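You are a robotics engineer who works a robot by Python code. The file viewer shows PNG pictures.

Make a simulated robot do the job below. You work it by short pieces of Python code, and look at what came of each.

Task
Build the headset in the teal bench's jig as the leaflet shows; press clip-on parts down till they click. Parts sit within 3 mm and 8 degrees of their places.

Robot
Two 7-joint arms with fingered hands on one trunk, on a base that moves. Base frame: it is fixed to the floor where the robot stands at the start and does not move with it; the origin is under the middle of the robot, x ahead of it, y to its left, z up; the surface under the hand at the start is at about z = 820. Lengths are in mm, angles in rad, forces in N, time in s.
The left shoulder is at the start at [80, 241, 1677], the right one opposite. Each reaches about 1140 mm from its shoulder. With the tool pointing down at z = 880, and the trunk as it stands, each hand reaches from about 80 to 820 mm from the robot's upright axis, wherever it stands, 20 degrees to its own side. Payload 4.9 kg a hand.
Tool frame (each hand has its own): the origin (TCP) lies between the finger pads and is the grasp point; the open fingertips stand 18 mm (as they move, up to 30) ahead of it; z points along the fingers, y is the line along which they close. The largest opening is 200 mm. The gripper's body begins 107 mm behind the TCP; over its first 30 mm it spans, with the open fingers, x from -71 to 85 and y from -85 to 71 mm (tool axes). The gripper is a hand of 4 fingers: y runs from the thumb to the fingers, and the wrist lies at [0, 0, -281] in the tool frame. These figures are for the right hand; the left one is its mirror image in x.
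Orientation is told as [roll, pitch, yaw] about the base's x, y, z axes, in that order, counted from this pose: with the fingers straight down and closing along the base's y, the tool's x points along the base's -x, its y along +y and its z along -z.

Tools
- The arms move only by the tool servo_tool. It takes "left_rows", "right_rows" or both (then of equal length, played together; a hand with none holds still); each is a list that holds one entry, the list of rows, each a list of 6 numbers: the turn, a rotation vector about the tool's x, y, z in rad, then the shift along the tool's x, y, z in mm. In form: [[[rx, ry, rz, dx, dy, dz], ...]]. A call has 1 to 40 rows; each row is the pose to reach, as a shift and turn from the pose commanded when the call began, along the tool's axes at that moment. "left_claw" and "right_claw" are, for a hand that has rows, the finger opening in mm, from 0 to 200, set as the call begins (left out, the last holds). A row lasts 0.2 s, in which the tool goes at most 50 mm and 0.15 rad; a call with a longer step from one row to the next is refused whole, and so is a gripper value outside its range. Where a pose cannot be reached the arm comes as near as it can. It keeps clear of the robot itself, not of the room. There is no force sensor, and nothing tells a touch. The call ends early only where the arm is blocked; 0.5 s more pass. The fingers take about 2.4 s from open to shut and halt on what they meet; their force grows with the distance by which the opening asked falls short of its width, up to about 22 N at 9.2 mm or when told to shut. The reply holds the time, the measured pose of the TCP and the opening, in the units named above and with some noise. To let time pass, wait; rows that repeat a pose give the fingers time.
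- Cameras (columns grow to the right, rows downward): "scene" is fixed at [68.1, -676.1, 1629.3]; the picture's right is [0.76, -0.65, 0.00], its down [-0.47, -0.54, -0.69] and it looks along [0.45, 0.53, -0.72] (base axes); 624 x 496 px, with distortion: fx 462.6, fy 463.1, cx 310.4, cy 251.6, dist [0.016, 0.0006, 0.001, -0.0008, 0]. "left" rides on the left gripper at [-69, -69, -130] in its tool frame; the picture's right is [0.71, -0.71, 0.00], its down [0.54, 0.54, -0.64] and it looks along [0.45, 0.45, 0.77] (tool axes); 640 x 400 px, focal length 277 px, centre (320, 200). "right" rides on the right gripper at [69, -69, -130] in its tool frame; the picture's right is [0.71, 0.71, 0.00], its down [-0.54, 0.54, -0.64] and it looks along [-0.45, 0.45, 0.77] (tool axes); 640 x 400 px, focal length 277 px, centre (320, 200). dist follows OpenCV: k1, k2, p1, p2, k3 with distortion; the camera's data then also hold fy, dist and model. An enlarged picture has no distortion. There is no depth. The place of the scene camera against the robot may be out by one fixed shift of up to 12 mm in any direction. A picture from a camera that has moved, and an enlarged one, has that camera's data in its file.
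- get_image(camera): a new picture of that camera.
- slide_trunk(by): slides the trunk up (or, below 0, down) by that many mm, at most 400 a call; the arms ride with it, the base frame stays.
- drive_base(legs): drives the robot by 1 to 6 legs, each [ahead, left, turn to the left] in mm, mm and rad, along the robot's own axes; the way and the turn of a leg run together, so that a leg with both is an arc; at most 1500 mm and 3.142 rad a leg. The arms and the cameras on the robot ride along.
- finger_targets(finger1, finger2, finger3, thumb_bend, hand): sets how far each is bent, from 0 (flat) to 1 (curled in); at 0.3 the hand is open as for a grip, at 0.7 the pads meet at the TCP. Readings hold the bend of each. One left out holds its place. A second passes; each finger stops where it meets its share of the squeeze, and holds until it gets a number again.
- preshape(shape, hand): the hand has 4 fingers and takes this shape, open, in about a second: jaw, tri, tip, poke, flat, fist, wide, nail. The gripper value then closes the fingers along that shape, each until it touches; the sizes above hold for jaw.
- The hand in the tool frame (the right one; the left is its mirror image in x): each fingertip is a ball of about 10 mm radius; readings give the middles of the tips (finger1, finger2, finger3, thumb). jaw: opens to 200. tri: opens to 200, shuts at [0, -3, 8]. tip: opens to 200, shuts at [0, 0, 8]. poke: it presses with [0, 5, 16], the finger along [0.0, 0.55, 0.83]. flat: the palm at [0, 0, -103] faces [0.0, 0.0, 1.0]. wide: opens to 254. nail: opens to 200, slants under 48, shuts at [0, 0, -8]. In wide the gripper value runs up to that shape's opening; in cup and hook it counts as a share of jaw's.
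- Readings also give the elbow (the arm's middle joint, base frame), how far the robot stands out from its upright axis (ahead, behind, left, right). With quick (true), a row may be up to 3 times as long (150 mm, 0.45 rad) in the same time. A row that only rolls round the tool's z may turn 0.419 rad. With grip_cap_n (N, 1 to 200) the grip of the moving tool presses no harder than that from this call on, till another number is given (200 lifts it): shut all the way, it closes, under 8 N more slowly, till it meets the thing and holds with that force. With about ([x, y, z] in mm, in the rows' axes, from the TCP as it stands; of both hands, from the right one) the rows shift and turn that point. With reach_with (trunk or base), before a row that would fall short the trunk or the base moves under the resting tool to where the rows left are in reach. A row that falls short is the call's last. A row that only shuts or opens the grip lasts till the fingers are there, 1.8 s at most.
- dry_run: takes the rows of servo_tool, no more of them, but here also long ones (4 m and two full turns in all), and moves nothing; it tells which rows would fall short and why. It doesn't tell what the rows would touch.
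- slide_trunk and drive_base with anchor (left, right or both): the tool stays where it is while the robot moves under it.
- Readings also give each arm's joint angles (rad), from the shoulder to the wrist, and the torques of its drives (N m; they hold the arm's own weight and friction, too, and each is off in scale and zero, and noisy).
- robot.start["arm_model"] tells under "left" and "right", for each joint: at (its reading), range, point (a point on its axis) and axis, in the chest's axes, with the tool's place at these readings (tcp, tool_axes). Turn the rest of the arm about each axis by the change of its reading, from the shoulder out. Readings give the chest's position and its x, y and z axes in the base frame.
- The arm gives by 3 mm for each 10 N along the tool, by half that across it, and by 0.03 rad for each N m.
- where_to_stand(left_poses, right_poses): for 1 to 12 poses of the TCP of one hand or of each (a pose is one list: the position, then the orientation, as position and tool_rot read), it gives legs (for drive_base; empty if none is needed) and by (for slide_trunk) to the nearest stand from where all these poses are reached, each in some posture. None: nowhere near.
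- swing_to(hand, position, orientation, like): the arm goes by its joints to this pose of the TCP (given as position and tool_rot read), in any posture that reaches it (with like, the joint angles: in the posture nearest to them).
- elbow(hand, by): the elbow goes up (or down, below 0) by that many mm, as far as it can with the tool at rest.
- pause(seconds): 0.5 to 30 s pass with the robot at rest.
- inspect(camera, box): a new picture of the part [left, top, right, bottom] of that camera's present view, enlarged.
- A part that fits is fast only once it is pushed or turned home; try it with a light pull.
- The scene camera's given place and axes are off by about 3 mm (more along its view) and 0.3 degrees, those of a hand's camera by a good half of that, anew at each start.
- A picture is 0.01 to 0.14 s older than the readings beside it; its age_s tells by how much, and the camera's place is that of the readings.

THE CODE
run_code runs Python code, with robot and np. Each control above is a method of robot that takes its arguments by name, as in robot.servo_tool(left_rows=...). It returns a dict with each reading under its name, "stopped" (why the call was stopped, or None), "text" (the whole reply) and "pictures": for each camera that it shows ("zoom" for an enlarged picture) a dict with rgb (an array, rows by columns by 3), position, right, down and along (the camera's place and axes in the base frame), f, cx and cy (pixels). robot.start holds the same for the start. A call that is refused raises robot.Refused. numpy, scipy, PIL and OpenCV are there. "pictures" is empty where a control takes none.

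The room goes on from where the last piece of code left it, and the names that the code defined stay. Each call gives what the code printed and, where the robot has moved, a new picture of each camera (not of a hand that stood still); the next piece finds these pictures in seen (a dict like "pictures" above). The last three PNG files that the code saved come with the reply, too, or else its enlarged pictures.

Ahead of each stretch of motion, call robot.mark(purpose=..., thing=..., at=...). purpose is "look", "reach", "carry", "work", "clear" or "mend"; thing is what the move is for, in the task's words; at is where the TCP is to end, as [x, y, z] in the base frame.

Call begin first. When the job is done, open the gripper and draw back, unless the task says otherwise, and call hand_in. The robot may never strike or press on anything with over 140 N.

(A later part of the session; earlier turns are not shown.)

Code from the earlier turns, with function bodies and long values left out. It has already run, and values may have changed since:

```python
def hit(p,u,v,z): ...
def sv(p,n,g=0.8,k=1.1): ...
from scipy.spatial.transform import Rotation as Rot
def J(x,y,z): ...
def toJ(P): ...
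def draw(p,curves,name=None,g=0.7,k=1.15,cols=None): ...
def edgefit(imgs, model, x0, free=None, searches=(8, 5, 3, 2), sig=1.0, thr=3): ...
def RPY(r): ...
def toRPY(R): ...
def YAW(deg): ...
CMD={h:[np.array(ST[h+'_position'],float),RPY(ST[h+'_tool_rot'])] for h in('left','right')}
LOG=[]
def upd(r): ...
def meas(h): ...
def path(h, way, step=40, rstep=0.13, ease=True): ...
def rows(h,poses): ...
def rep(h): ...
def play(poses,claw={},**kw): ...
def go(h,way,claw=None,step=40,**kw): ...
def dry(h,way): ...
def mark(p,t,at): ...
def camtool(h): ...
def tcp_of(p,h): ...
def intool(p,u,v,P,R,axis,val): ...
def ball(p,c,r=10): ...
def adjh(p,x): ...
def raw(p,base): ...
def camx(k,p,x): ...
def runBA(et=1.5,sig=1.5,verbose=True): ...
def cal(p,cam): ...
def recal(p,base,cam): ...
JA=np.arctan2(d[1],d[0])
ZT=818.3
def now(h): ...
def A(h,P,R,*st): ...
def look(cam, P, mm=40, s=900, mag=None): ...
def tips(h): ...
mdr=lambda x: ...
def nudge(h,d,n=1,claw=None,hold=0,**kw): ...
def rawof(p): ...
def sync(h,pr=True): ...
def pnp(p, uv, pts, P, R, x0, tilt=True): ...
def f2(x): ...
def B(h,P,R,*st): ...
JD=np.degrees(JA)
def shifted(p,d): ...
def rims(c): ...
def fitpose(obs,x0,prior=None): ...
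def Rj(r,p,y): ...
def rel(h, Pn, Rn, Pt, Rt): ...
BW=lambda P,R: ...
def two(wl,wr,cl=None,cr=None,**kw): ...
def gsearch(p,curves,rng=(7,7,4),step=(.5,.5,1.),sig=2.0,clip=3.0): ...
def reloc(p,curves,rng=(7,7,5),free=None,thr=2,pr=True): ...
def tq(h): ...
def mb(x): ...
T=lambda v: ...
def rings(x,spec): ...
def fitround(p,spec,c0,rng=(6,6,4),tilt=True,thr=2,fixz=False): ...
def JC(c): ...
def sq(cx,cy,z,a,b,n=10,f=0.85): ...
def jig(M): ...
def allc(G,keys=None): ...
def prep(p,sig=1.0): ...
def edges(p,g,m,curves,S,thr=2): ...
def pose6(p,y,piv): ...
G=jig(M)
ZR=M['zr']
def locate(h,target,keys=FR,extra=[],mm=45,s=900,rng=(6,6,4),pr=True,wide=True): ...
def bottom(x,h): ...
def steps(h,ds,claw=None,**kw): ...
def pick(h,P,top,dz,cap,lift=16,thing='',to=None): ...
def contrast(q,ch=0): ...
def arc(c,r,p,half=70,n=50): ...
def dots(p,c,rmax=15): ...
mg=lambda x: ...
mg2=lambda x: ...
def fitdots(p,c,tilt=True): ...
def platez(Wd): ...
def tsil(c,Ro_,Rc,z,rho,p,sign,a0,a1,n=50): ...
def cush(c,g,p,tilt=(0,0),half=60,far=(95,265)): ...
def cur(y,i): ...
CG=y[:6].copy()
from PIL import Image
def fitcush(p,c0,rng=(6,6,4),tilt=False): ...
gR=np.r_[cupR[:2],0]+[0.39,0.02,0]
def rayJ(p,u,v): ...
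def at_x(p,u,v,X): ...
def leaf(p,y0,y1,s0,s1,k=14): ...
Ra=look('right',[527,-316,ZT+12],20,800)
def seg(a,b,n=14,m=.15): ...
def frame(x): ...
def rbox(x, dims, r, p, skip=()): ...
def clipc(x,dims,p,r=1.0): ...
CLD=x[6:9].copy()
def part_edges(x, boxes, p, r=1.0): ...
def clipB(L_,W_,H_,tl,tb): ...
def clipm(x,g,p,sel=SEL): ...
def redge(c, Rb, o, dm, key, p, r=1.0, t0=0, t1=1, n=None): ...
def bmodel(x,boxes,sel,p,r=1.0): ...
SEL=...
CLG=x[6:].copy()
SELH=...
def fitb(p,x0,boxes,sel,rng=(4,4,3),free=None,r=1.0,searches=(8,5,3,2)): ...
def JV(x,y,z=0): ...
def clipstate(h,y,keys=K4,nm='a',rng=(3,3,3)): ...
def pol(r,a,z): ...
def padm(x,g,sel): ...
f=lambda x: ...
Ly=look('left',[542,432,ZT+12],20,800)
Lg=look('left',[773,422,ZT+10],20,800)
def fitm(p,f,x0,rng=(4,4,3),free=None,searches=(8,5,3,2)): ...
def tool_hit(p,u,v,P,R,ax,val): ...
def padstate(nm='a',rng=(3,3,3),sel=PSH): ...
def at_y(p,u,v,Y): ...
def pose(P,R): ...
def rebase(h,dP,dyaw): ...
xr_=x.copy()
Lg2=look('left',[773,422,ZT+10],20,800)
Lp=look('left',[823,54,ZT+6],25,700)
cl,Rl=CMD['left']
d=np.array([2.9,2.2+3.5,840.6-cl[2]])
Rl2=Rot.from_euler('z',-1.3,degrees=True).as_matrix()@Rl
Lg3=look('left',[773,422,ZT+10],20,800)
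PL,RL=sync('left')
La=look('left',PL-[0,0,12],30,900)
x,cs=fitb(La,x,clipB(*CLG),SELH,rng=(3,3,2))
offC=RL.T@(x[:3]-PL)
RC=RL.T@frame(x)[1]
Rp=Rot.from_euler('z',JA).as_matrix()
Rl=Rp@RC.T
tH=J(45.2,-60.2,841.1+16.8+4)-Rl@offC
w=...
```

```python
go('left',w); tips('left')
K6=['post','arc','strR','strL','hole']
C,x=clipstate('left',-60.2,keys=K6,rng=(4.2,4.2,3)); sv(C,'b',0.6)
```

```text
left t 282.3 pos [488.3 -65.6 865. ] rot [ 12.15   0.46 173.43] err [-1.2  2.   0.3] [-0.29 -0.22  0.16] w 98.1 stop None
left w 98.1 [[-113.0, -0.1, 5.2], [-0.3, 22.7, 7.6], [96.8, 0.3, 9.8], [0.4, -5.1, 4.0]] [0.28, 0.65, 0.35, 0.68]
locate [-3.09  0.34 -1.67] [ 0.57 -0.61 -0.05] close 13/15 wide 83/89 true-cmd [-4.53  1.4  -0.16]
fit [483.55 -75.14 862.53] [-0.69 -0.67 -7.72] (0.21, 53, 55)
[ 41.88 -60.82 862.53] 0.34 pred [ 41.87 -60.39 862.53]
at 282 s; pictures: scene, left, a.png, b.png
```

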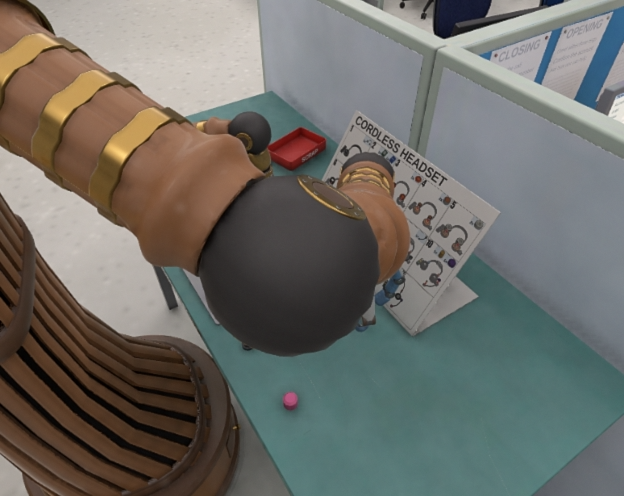

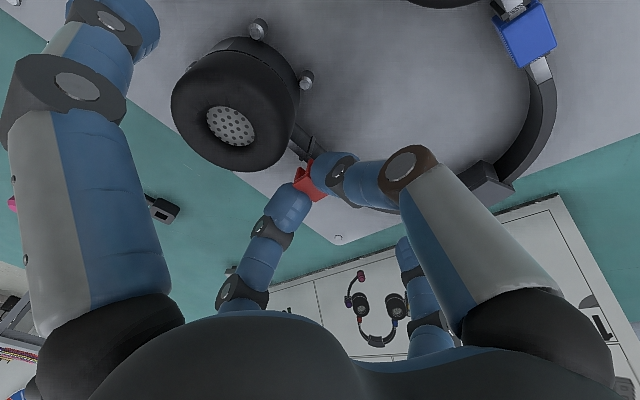

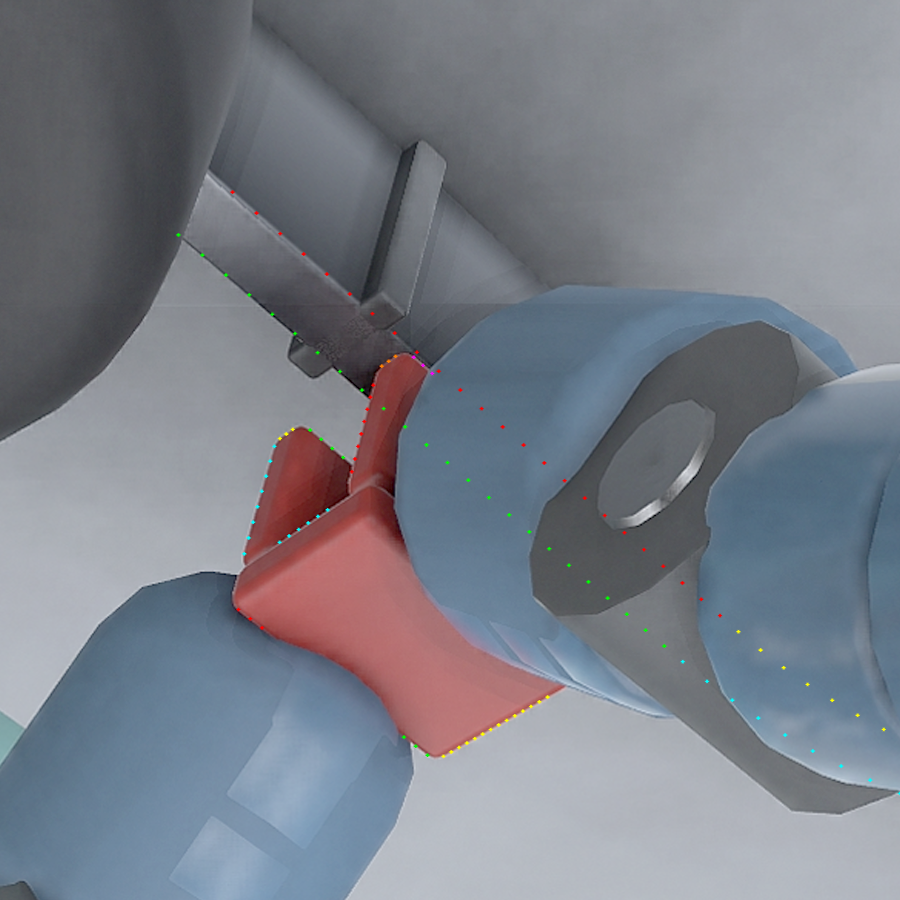

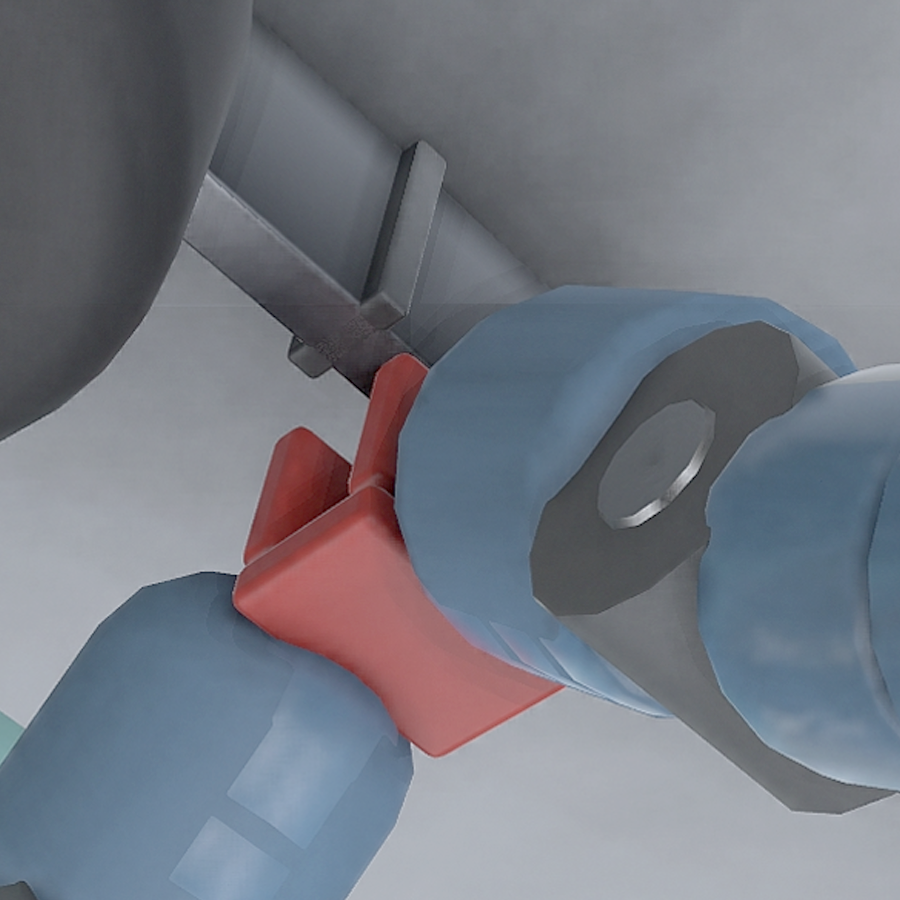

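```python
for uv in [(383,293),(406,312),(384,331),(361,310),(288,358),(312,378),(333,367)]: print(uv,toJ(hit(C,*uv,841.1)).round(2))
def Jseg(a,b,n=5,m=.1): return seg(J(*a),J(*b),n,m)
ribs=[]
for y0 in (60.2,-60.2):
    for xc in (33.0,57.35):
        for sg in (1,-1):
            ribs+=[Jseg((xc-1.4,y0+sg*3.1,841.0),(xc-1.4,y0+sg*4.6,841.0),3,0),Jseg((xc+1.4,y0+sg*3.1,841.0),(xc+1.4,y0+sg*4.6,841.0),3,0),Jseg((xc-1,y0+sg*4.95,841.0),(xc+1,y0+sg*4.95,841.0),3,0)]
G['rib']=ribs
p_=look('left',J(45,-60,845),32,900)
exR=cush(gR+[0,0,ZR+0.5],CG,p_,half=80)[1:]
xB=np.r_[J(45.27,59.87,845.2),0,0,JA+np.radians(1.1)]
exB=rbox(xB,CLD,1,p_)[0]
C,Pn,Rn,Wd=locate('left',J(45.2,-60.2,845),keys=K6+['rib'],extra=exR+exB,mm=32,rng=(3,3,3))
x,cs=fitb(C,np.r_[Pn+Rn@offC,Rot.from_matrix(Rn@RC).as_euler('xyz')],clipB(*CLG),SELH,rng=(2,2,2)); print(toJ(x[:3]).round(2))
draw(C,cs+allc(G,['strR','rib'])+exR,'a',0.6); draw(Wd,allc(G,K6+['rib'])+exR+exB,'b')
for uv in [(383,293),(406,312),(384,331),(361,310),(288,358),(312,378),(333,367)]: print(uv,toJ(hit(C,*uv,841.1)).round(2))
```

```text
(383, 293) [ 30.25 -55.47 841.1 ]
(406, 312) [ 32.4 -55.4 841.1]
(384, 331) [ 32.62 -57.83 841.1 ]
(361, 310) [ 30.33 -57.76 841.1 ]
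(288, 358) [ 30.06 -65.04 841.1 ]
(312, 378) [ 32.39 -65.03 841.1 ]
(333, 367) [ 32.63 -63.08 841.1 ]
locate [-1.55  0.23 -1.9 ] [ 0.05 -0.38  0.  ] close 26/32 wide 194/225 true-cmd [-2.92  1.48 -0.47]
fit [485.16 -75.05 862.31] [-1.36 -0.62 -7.64] (0.23, 53, 54)
[ 43.46 -60.5  862.31]
(383, 293) [ 31.67 -55.23 841.1 ]
(406, 312) [ 33.81 -55.15 841.1 ]
(384, 331) [ 34.04 -57.59 841.1 ]
(361, 310) [ 31.75 -57.53 841.1 ]
(288, 358) [ 31.53 -64.85 841.1 ]
(312, 378) [ 33.85 -64.83 841.1 ]
(333, 367) [ 34.08 -62.87 841.1 ]
at 282 s; pictures: a.png, b.png
```

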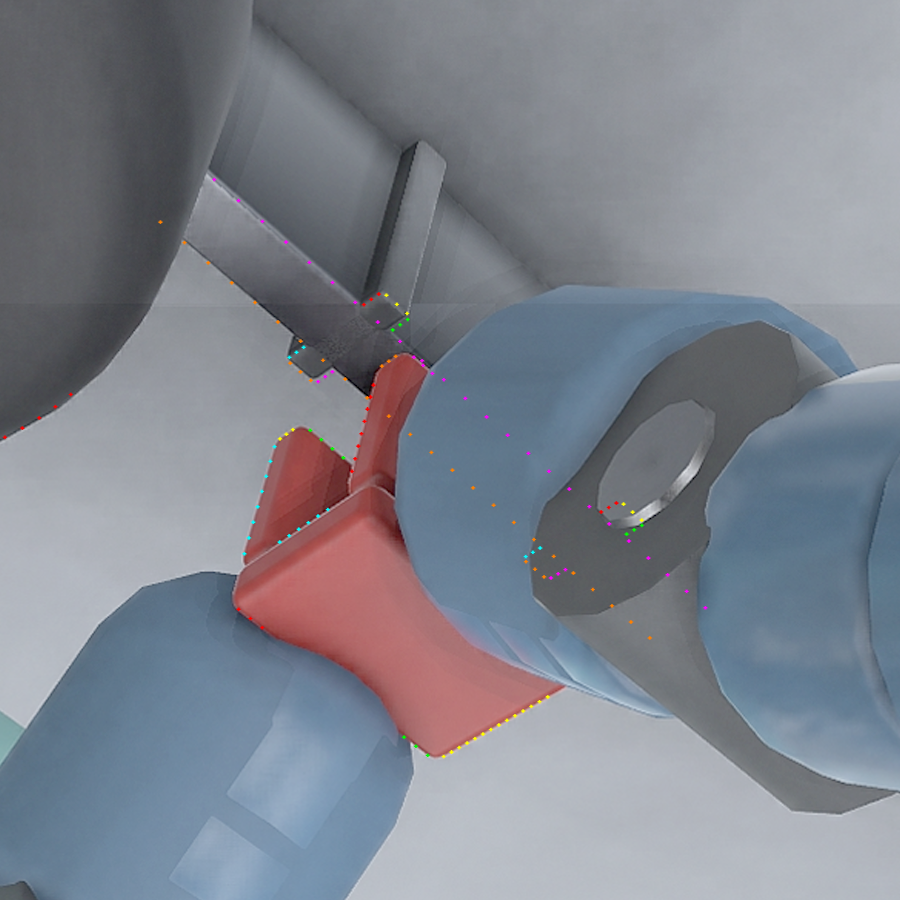

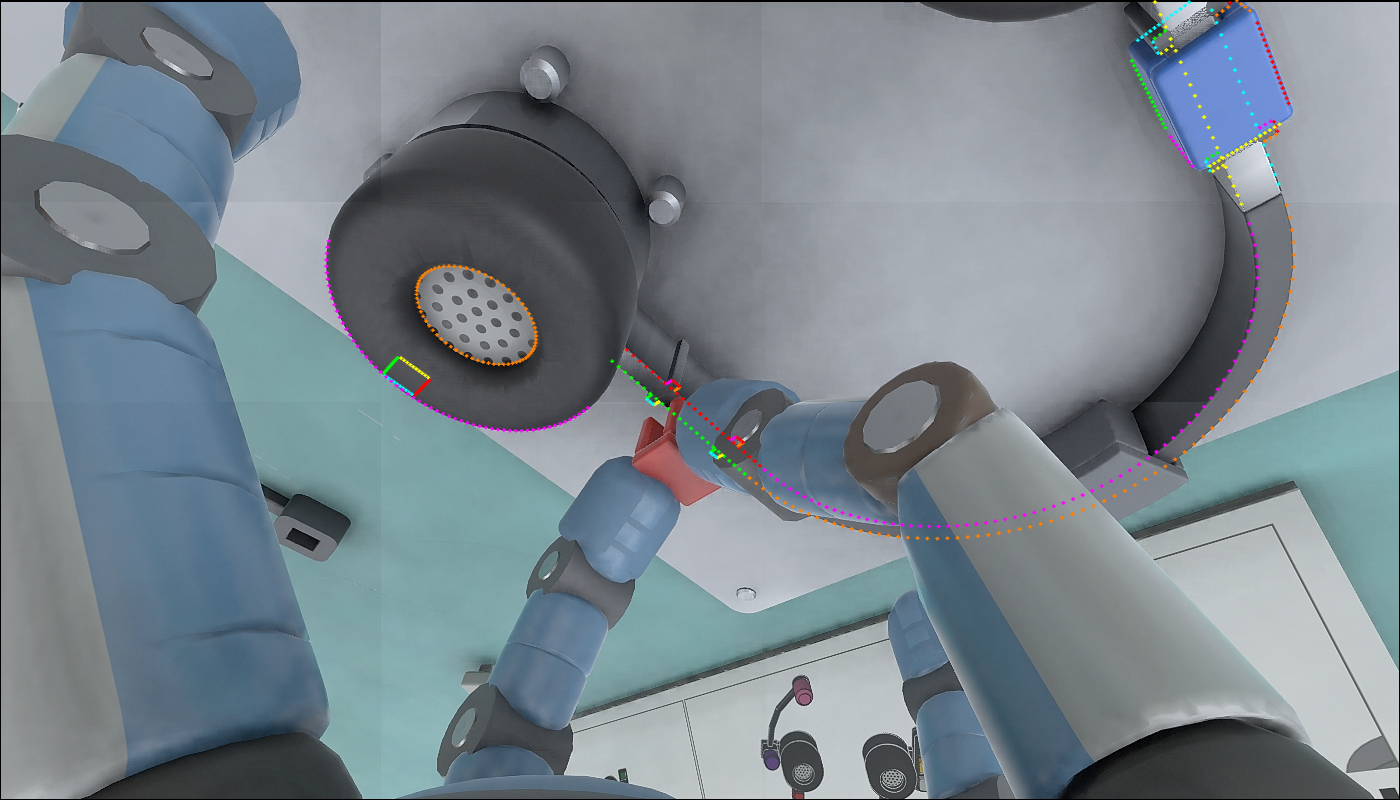

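```python
upd(robot.finger_targets(finger3=0.18,hand='left')); tips('left')
def clipstate(h,y,nm='a',rng=(3,3,3),free=None):
    C,Pn,Rn,Wd=locate(h,J(45.2,y,845),keys=K6+['rib'],extra=exR+exB,mm=32,rng=rng)
    x,cs=fitb(C,np.r_[Pn+Rn@offC,Rot.from_matrix(Rn@RC).as_euler('xyz')],clipB(*CLG),SELH,rng=(2,2,2)); c,Rb=frame(x)
    print('top',toJ(x[:3]).round(2),'bottom',toJ(c+Rb@[0,0,-16.8]).round(2),round(np.degrees(x[5])-JD,2),'pred',toJ(Pn+Rn@offC).round(2))
    draw(C,cs+allc(G,['strL','strR','rib']),nm,0.6); return C,x
C,x=clipstate('left',-60.2)
```

```text
left w 120.9 [[-134.2, -0.3, -7.0], [-0.3, 22.7, 7.6], [119.8, -0.4, 2.2], [0.4, -5.1, 4.0]] [0.13, 0.65, 0.24, 0.68]
locate [-1.57  0.23 -1.85] [ 0.06 -0.35 -0.01] close 22/29 wide 184/229 true-cmd [-3.04  1.68 -0.53]
fit [485.07 -74.99 862.22] [-1.02 -0.51 -7.57] (0.22, 51, 54)
top [ 43.36 -60.46 862.22] bottom [ 43.51 -60.75 845.42] 0.49 pred [ 43.31 -59.92 862.23]
at 283 s; pictures: scene, left, a.png
```

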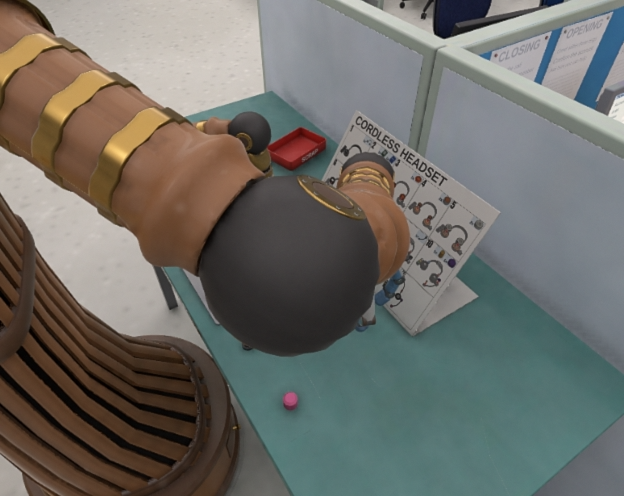

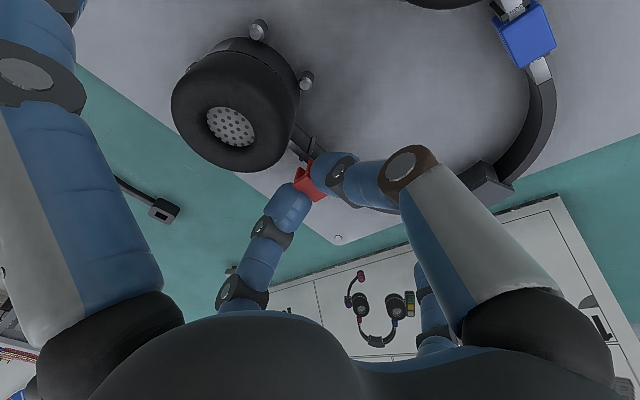

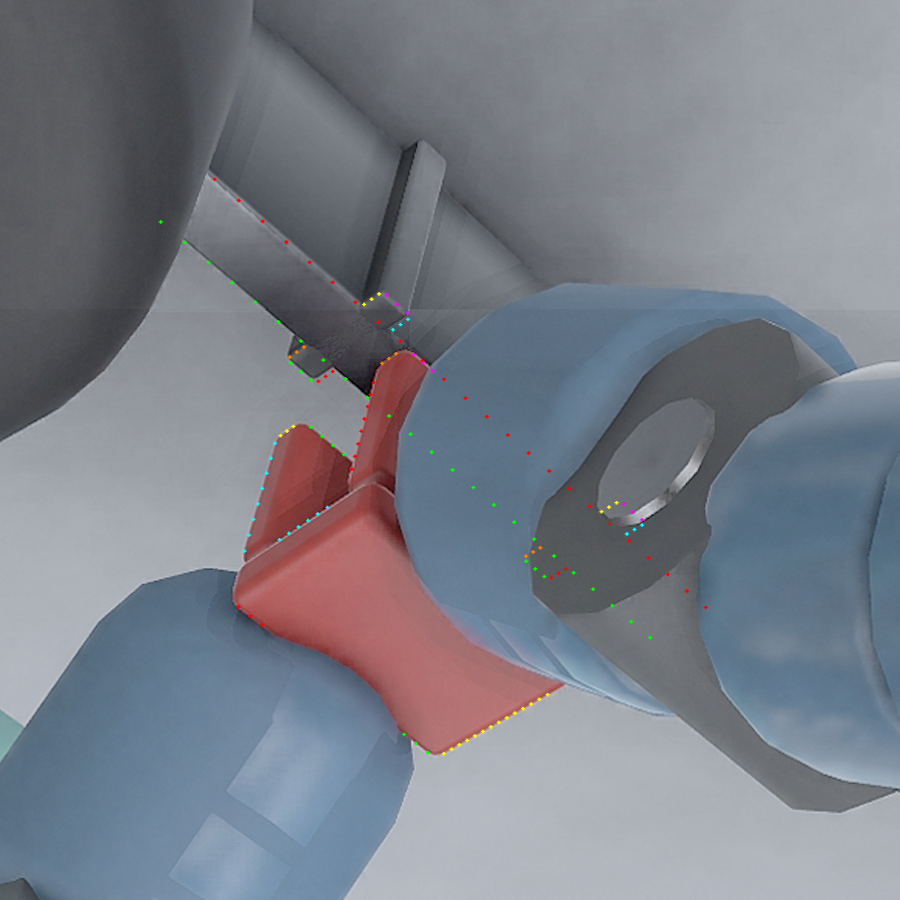

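```python
d=JV(1.5,0.5)
steps('left',[d+[0,0,-1.5],d+[0,0,-3],d+[0,0,-4.5],d+[0,0,-6.3]]); tips('left')
C,x=clipstate('left',-60.2)
```

```text
left t 284.4 pos [489.5 -65.1 859. ] rot [ 12.15   0.46 173.43] err [-1.6  2.2  0.6] [-0.29 -0.22  0.16] w 124.5 stop None
left w 124.5 [[-138.6, 0.9, -8.6], [-0.3, 22.7, 7.6], [123.0, 0.1, 0.1], [0.4, -5.1, 4.0]] [0.1, 0.65, 0.22, 0.68]
locate [-0.83  0.65 -1.08] [ 0.04 -0.42 -0.11] close 31/35 wide 212/234 true-cmd [-2.85  2.06 -0.84]
fit [486.61 -74.17 855.88] [ 0.42  0.51 -7.16] (0.15, 50, 54)
top [ 44.77 -59.42 855.88] bottom [ 44.62 -59.3  839.08] 0.9 pred [ 44.94 -59.02 855.62]
at 284 s; pictures: scene, left, a.png
```

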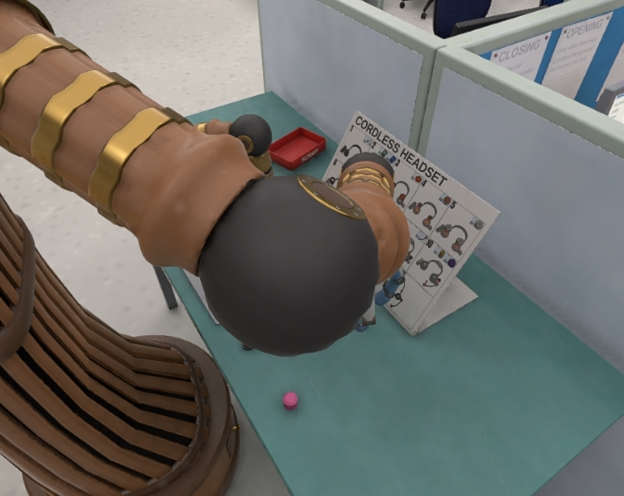

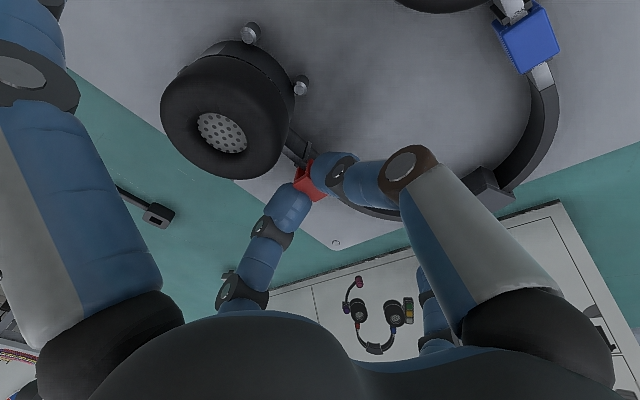

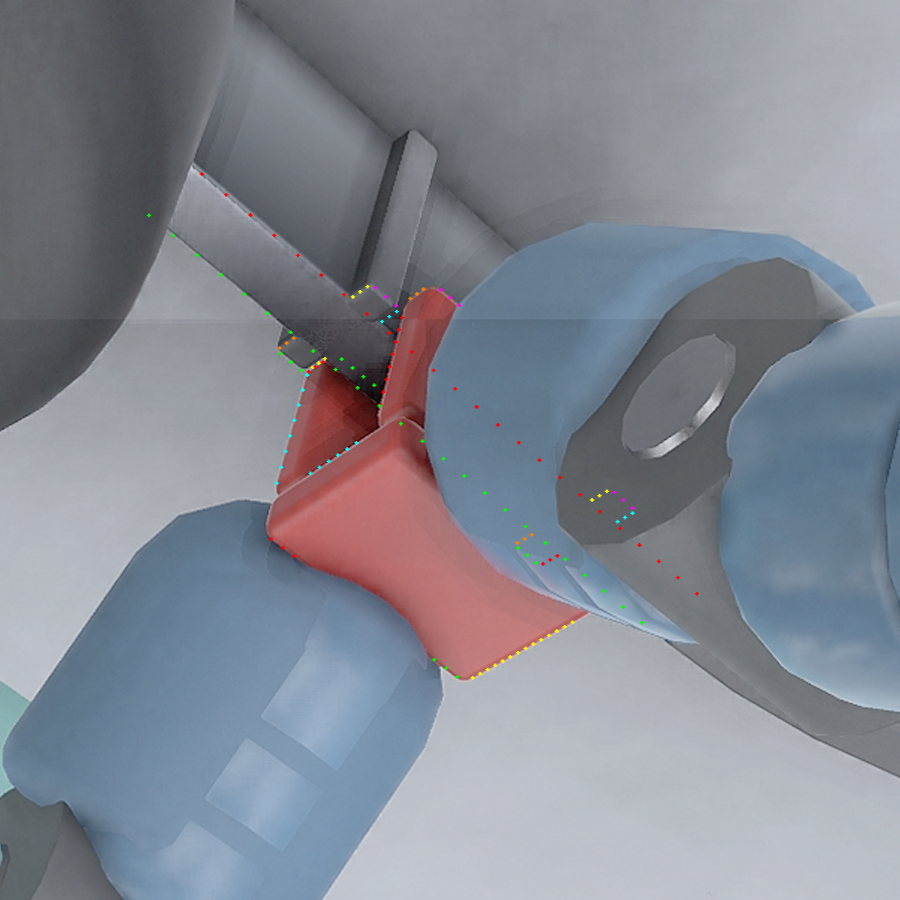

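```python
mark('work','red clip',J(45.2,-52,846))
d=JV(0.2,-0.5)
steps('left',[d+[0,0,-z] for z in (3,6,9,11,13,15,16.5,18,18)]); tips('left')
def clipseat(nm,rng=(3,3,3)):
    C,Pn,Rn,Wd=locate('left',J(45.2,-60.2,845),keys=K6+['rib'],extra=exR+exB,mm=32,rng=rng)
    x,cs=fitb(C,np.r_[J(45.1,-60.2,845.2),0,0,JA],clipB(*CLG),SELH[:7],rng=(3,3,0),free=[0,1,5]); print(toJ(x[:3]).round(2)); draw(C,cs+allc(G,['strR','rib']),nm,0.6); return Pn
Pn=clipseat('a')
```

```text
left t 286.5 pos [489.7 -63.8 847.9] rot [ 12.32   0.4  173.43] err [-1.5  4.   7.5] [-0.45 -0.14  0.16] w 126.4 stop None
left w 126.4 [[-141.2, -0.2, -9.0], [-0.6, 24.1, 7.0], [127.5, 0.2, -0.5], [0.4, -3.9, 3.7]] [0.0, 0.65, 0.18, 0.68]
locate [-0.18 -0.53 -1.16] [ 0.01 -0.32  0.08] close 45/63 wide 204/239 true-cmd [-2.79  3.54  4.24]
fit [486.73 -75.28 845.2 ] [ 0.   0.  -7.8] (0.26, 29, 37)
[ 45.05 -60.5  845.2 ]
at 287 s; pictures: scene, left, a.png
```

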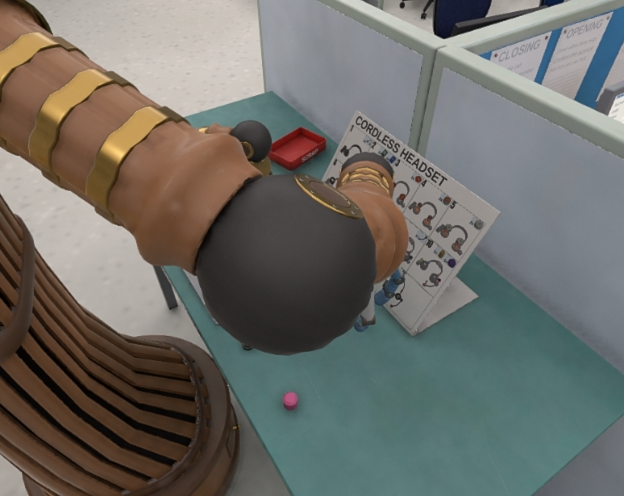

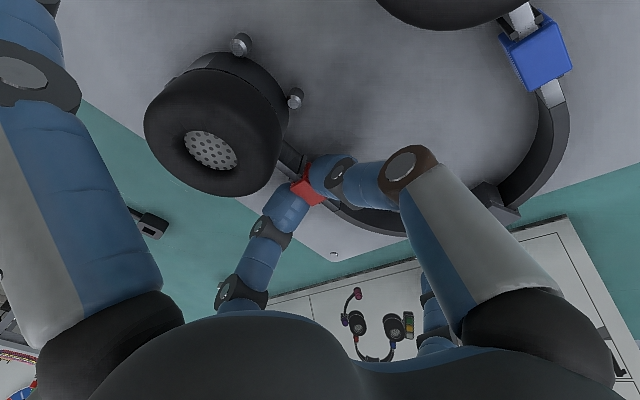

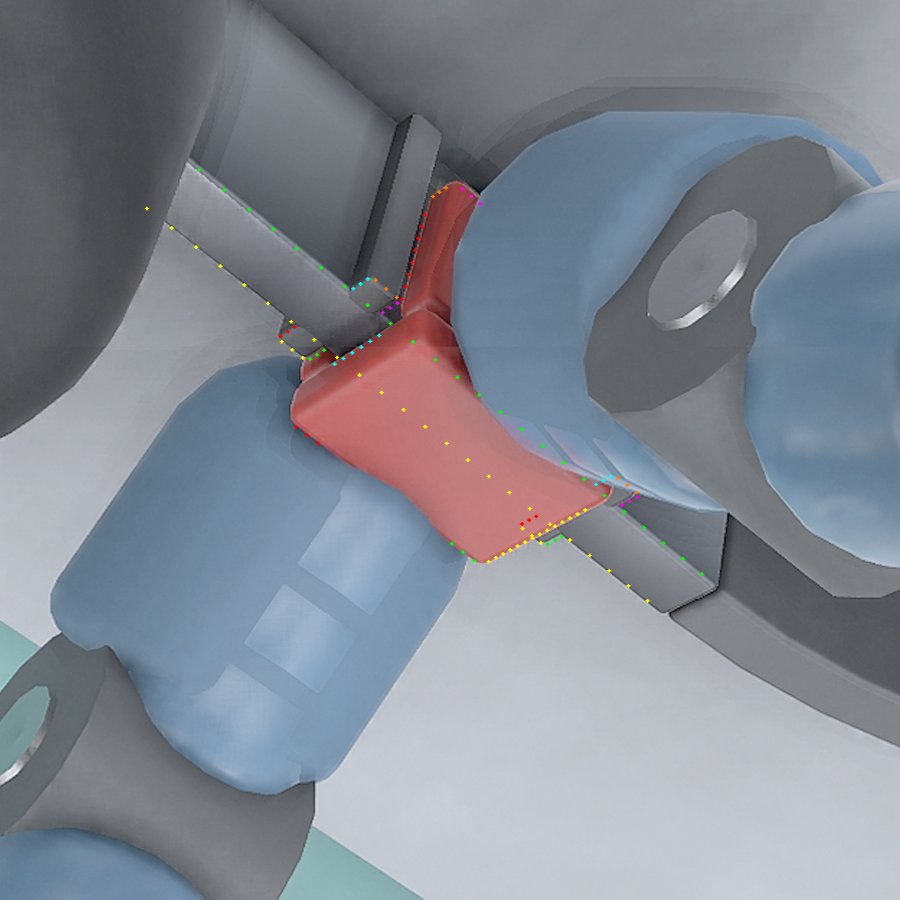

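```python
steps('left',[[0,0,2.5],[0,0,5],[0,0,7],[0,0,9]]); tips('left')
Pn=clipseat('a',rng=(3.6,3.6,6))
```

```text
left t 287.6 pos [487.9 -65.  848.6] rot [ 12.03   0.23 173.26] err [-3.3  2.8 -0.8] [-0.14 -0.   -0.01] w 126.4 stop None
left w 126.4 [[-141.2, -0.2, -9.0], [0.1, 22.9, 7.7], [127.5, 0.2, -0.5], [0.0, -5.2, 3.3]] [0.0, 0.65, 0.18, 0.68]
locate [-0.39 -0.68 -1.52] [ 0.24 -0.37  0.03] close 43/60 wide 202/237 true-cmd [-3.17  2.8  -1.84]
fit [486.74 -75.14 845.2 ] [ 0.    0.   -7.45] (0.21, 30, 39)
[ 45.04 -60.37 845.2 ]
at 288 s; pictures: scene, left, a.png
```

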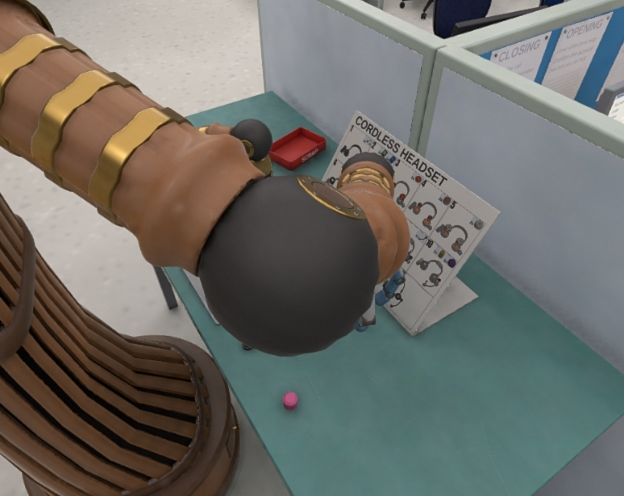

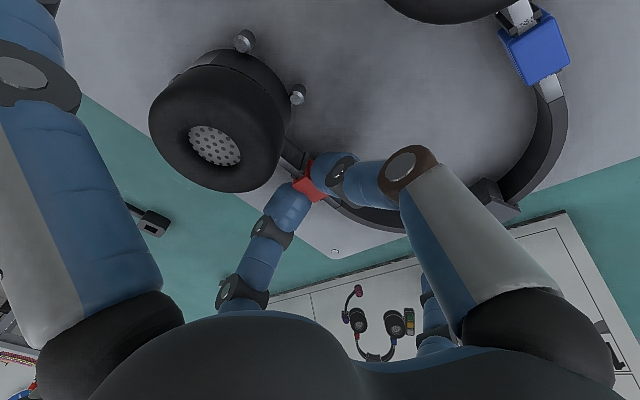

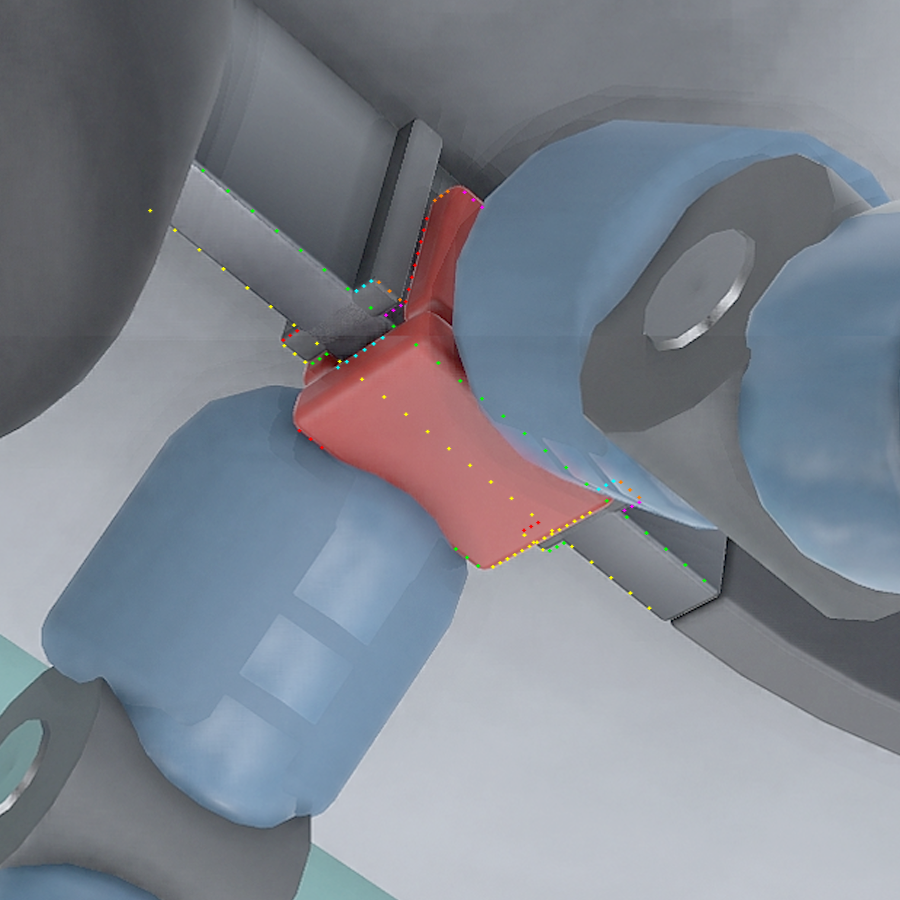

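```python
steps('left',[[0,0,1],[0,0,2]]); tips('left')
Pn=clipseat('a',rng=(3.6,3.6,6))
```

```text
left t 288.2 pos [488.8 -63.1 852.4] rot [ 12.03   0.4  173.26] err [-2.4  4.7  1. ] [-0.16 -0.17 -0.01] w 126.4 stop None
left w 126.4 [[-141.2, -0.2, -9.0], [0.1, 22.9, 7.7], [127.5, 0.2, -0.5], [0.0, -5.2, 3.3]] [0.0, 0.65, 0.18, 0.68]
locate [-0.05  1.51 -2.29] [ 0.29 -0.04  0.05] close 43/58 wide 177/233 true-cmd [-3.72  3.81 -2.61]
fit [486.89 -75.58 845.2 ] [ 0.    0.   -7.03] (0.18, 25, 35)
[ 45.25 -60.78 845.2 ]
at 288 s; pictures: scene, a.png
```

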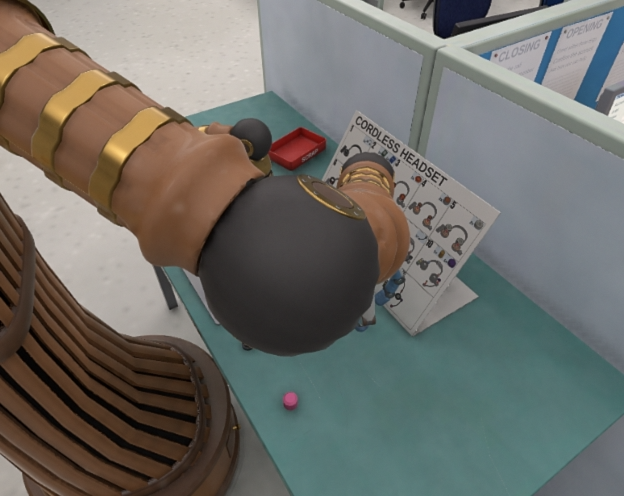

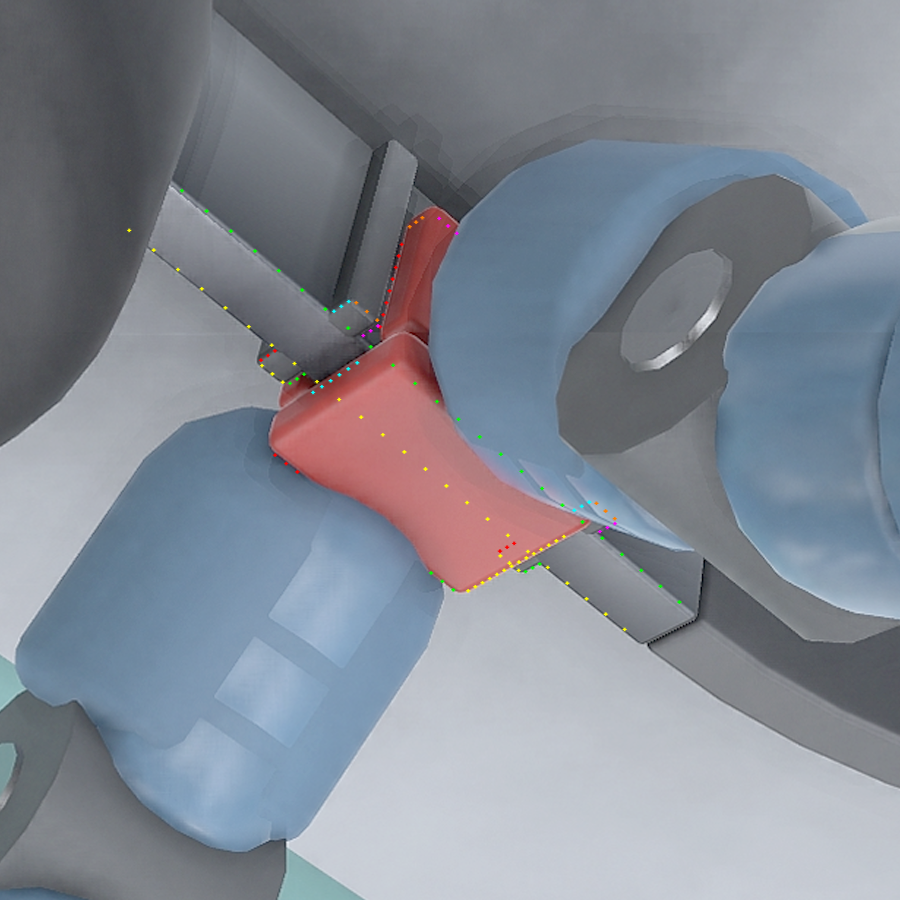

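```python
last=None
for i,e in enumerate(LOG):
    for h in ('left','right'):
        if e.get(h+'_shape') in('nail','tip'):
            s=(h,e[h+'_shape'],e[h+'_width'],tuple(map(tuple,e[h+'_fingertips'])))
            if last is None or s!=last.get(h):
                print(i,e['t'],h,e[h+'_shape'],e[h+'_width'],e[h+'_position'][2],e[h+'_fingertips'][1],e[h+'_fingertips'][3],e[h+'_fingertips'][0])
                last=dict(last or {}); last[h]=s
```

```text
0 0.9 left nail 199.9 1100.2 [0.0, 109.7, 7.3] [-0.2, -109.4, 7.4] [-144.7, 0.1, -12.8]
1 3.5 left nail 46.3 885.8 [-0.2, 27.3, -8.5] [-0.5, -35.7, -2.3] [-144.0, 0.5, -12.1]
2 4.5 left nail 30.8 885.7 [-0.6, 24.5, -7.9] [0.3, -25.2, -6.4] [-144.0, 0.5, -12.1]
3 5.9 left nail 30.0 825.0 [-0.1, 25.3, -8.1] [-0.1, -25.1, -8.2] [-144.0, 0.5, -12.1]
5 8.4 left tip 189.3 888.8 [0.5, 106.4, 8.9] [-0.3, -106.1, 8.5] [-144.0, 0.5, -12.1]
6 9.1 left tip 172.8 881.1 [0.4, 93.1, 7.8] [-0.1, -91.8, 7.7] [-141.5, 0.1, -9.3]
7 12.2 left tip 41.7 847.8 [0.1, 31.9, 7.5] [-0.1, -30.9, 8.2] [-145.8, -0.5, -12.4]
8 13.4 left tip 33.5 837.6 [-0.1, 23.0, 6.6] [0.3, -23.4, 6.9] [-144.2, 0.4, -12.2]
9 14.7 left tip 15.3 838.5 [0.0, 17.3, 8.5] [-0.3, -17.4, 7.9] [-138.9, 0.2, -8.0]
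10 16.2 left tip 0.0 871.1 [-0.2, 8.2, 8.8] [-0.1, -8.0, 8.8] [-145.5, 0.6, -14.3]
11 17.1 left tip 0.0 883.7 [-0.7, 8.4, 8.1] [-0.1, -6.2, 7.8] [-126.4, 0.3, 1.0]
12 18.0 left nail 188.6 883.7 [0.4, 101.4, 12.4] [0.2, -101.6, 10.1] [-144.1, 0.0, -10.9]
13 20.5 left nail 52.3 872.4 [1.3, 32.6, -8.0] [0.0, -38.9, -0.5] [-142.8, 0.6, -11.0]
14 21.8 left nail 38.4 844.1 [0.3, 29.1, -8.0] [0.1, -28.9, -8.0] [-146.5, 0.5, -14.2]
15 23.7 left nail 38.4 822.7 [0.3, 29.1, -8.0] [0.1, -28.9, -8.0] [-145.7, -0.5, -12.7]
16 24.5 left nail 38.2 822.4 [0.3, 29.1, -8.0] [0.1, -28.9, -8.0] [-145.7, -0.5, -12.7]
17 24.8 left nail 38.8 822.3 [0.3, 29.1, -8.0] [0.1, -28.9, -8.0] [-145.7, -0.5, -12.7]
18 25.5 left nail 24.2 822.2 [0.1, 21.3, -7.7] [0.7, -20.8, -7.0] [-145.7, -0.5, -12.7]
19 26.8 left nail 17.7 825.2 [-0.2, 16.8, -8.9] [0.3, -18.6, -8.6] [-132.4, 0.0, -2.6]
20 28.3 left nail 18.0 862.2 [-0.2, 16.8, -8.9] [0.3, -18.6, -8.6] [-116.0, -0.6, 6.4]
25 35.5 left nail 26.5 847.3 [0.1, 20.8, -8.9] [0.5, -22.1, -8.2] [-122.5, -1.6, 3.1]
26 36.4 left nail 28.0 867.3 [0.7, 22.5, -8.5] [0.0, -22.4, -8.1] [-140.5, -0.1, -8.2]
27 41.3 left nail 27.6 1021.4 [0.0, 22.9, -7.7] [0.0, -22.4, -8.1] [-146.2, 0.5, -12.8]
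39 58.9 right nail 190.9 944.9 [0.5, 107.5, 9.4] [-0.2, -107.6, 9.4] [141.3, 0.0, -9.8]
40 61.2 right nail 66.8 919.8 [0.0, 35.3, -3.4] [-0.2, -49.3, 7.9] [146.1, -0.3, -12.9]
41 62.7 right nail 36.7 847.3 [-0.4, 27.1, -8.5] [0.0, -28.2, -7.5] [145.7, -0.2, -14.0]
43 66.1 right nail 17.2 825.8 [-0.3, 15.0, -8.5] [0.0, -17.8, -9.1] [133.3, 0.3, -4.1]
44 67.3 right nail 16.5 846.9 [-0.3, 15.0, -8.5] [0.0, -17.8, -9.1] [121.1, -0.1, 3.5]
45 71.7 right nail 15.2 863.4 [0.3, 15.8, -7.9] [0.2, -16.9, -9.0] [121.1, -0.1, 3.5]
46 73.0 right nail 15.4 845.6 [0.2, 14.8, -8.6] [0.1, -17.6, -8.3] [121.1, -0.1, 3.5]
47 73.5 right nail 15.0 845.3 [-0.2, 14.6, -8.1] [-0.4, -17.9, -8.6] [121.1, -0.1, 3.5]
48 74.3 right nail 15.0 845.6 [-0.2, 14.6, -8.1] [-0.4, -17.9, -8.6] [121.1, -0.1, 3.5]
50 76.3 right nail 29.8 845.4 [-0.3, 23.2, -8.7] [0.2, -25.4, -8.5] [144.1, -0.7, -12.0]
51 77.2 right nail 28.9 870.4 [-0.1, 25.5, -7.9] [0.2, -25.4, -8.5] [146.3, 0.8, -13.2]
52 78.1 right nail 28.9 891.1 [-0.1, 23.7, -8.1] [0.2, -25.4, -8.5] [146.3, 0.8, -13.2]
at 288 s; pictures: none, as the robot has not moved
```

```python
def butB(L_,W_,hc,st,hs): return [((0,0,0),(L_,W_,hc)),((0,0,-hc+1),(st,st,hs+1))]
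def butc(x,g,p,keys,r=1.8):
    c,Rb=frame(x); bx=butB(*g)
    return [redge(c,Rb,*bx[i],k,p,r if i==0 else .6,t0,t1,n) for i,k,t0,t1,n in keys]
def autokeys(x,g,p,r=1.8): return [(0,k,0.05,0.95,12 if k[0]<2 else 5) for k in rbox(x,g[:3],r,p)[1]]
g0=[18,16,7.6,8,7]
res={}
for nm,p,x0 in (('Ly',Ly,[542,432,-11]),('Lg',Lg,[773,422,76]),('Lg3',Lg3,[773,422,76]),('Ra',Ra,[527,-316,51])):
    x=np.r_[x0[0],x0[1],ZT+14.6+1,0,0,np.radians(x0[2])]
    ks=autokeys(x,g0,p); d,s=gsearch(p,butc(x,g0,p,ks),(6,6,0),(.3,.3,1)); x[:3]+=d
    y,e=edgefit([p],lambda y:butc(y[:6],[*y[6:9],8,7],p,ks),np.r_[x,g0[:3]],free=[0,1,5,6,7,8],searches=(14,8,4,2),thr=1.5)
    print(nm,y[:3].round(2),np.degrees(y[5]).round(1),y[6:].round(2),e); res[nm]=(y,ks,p)
ims=[draw(p,butc(y[:6],[*y[6:9],8,7],p,ks)+rbox(np.r_[y[:2],y[2]-y[8],y[3:6]],(8,8,7),.6,p)[0]) for y,ks,p in res.values()]
Image.fromarray(np.concatenate([np.concatenate(ims[:2],1),np.concatenate(ims[2:],1)],0)).save('a.png')
```

```text
Ly [539.96 434.23 833.9 ] -11.1 [17.82 15.89  8.69] (0.04, 58, 58)
Lg [768.27 421.41 833.9 ] 73.7 [18.01 16.26  7.51] (0.08, 51, 53)
Lg3 [771.48 420.86 833.9 ] 73.5 [18.17 15.59  7.85] (0.14, 57, 58)
Ra [ 526.05 -314.43  833.9 ] 52.1 [17.91 15.92  8.98] (0.04, 58, 58)
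at 288 s; pictures: a.png
```

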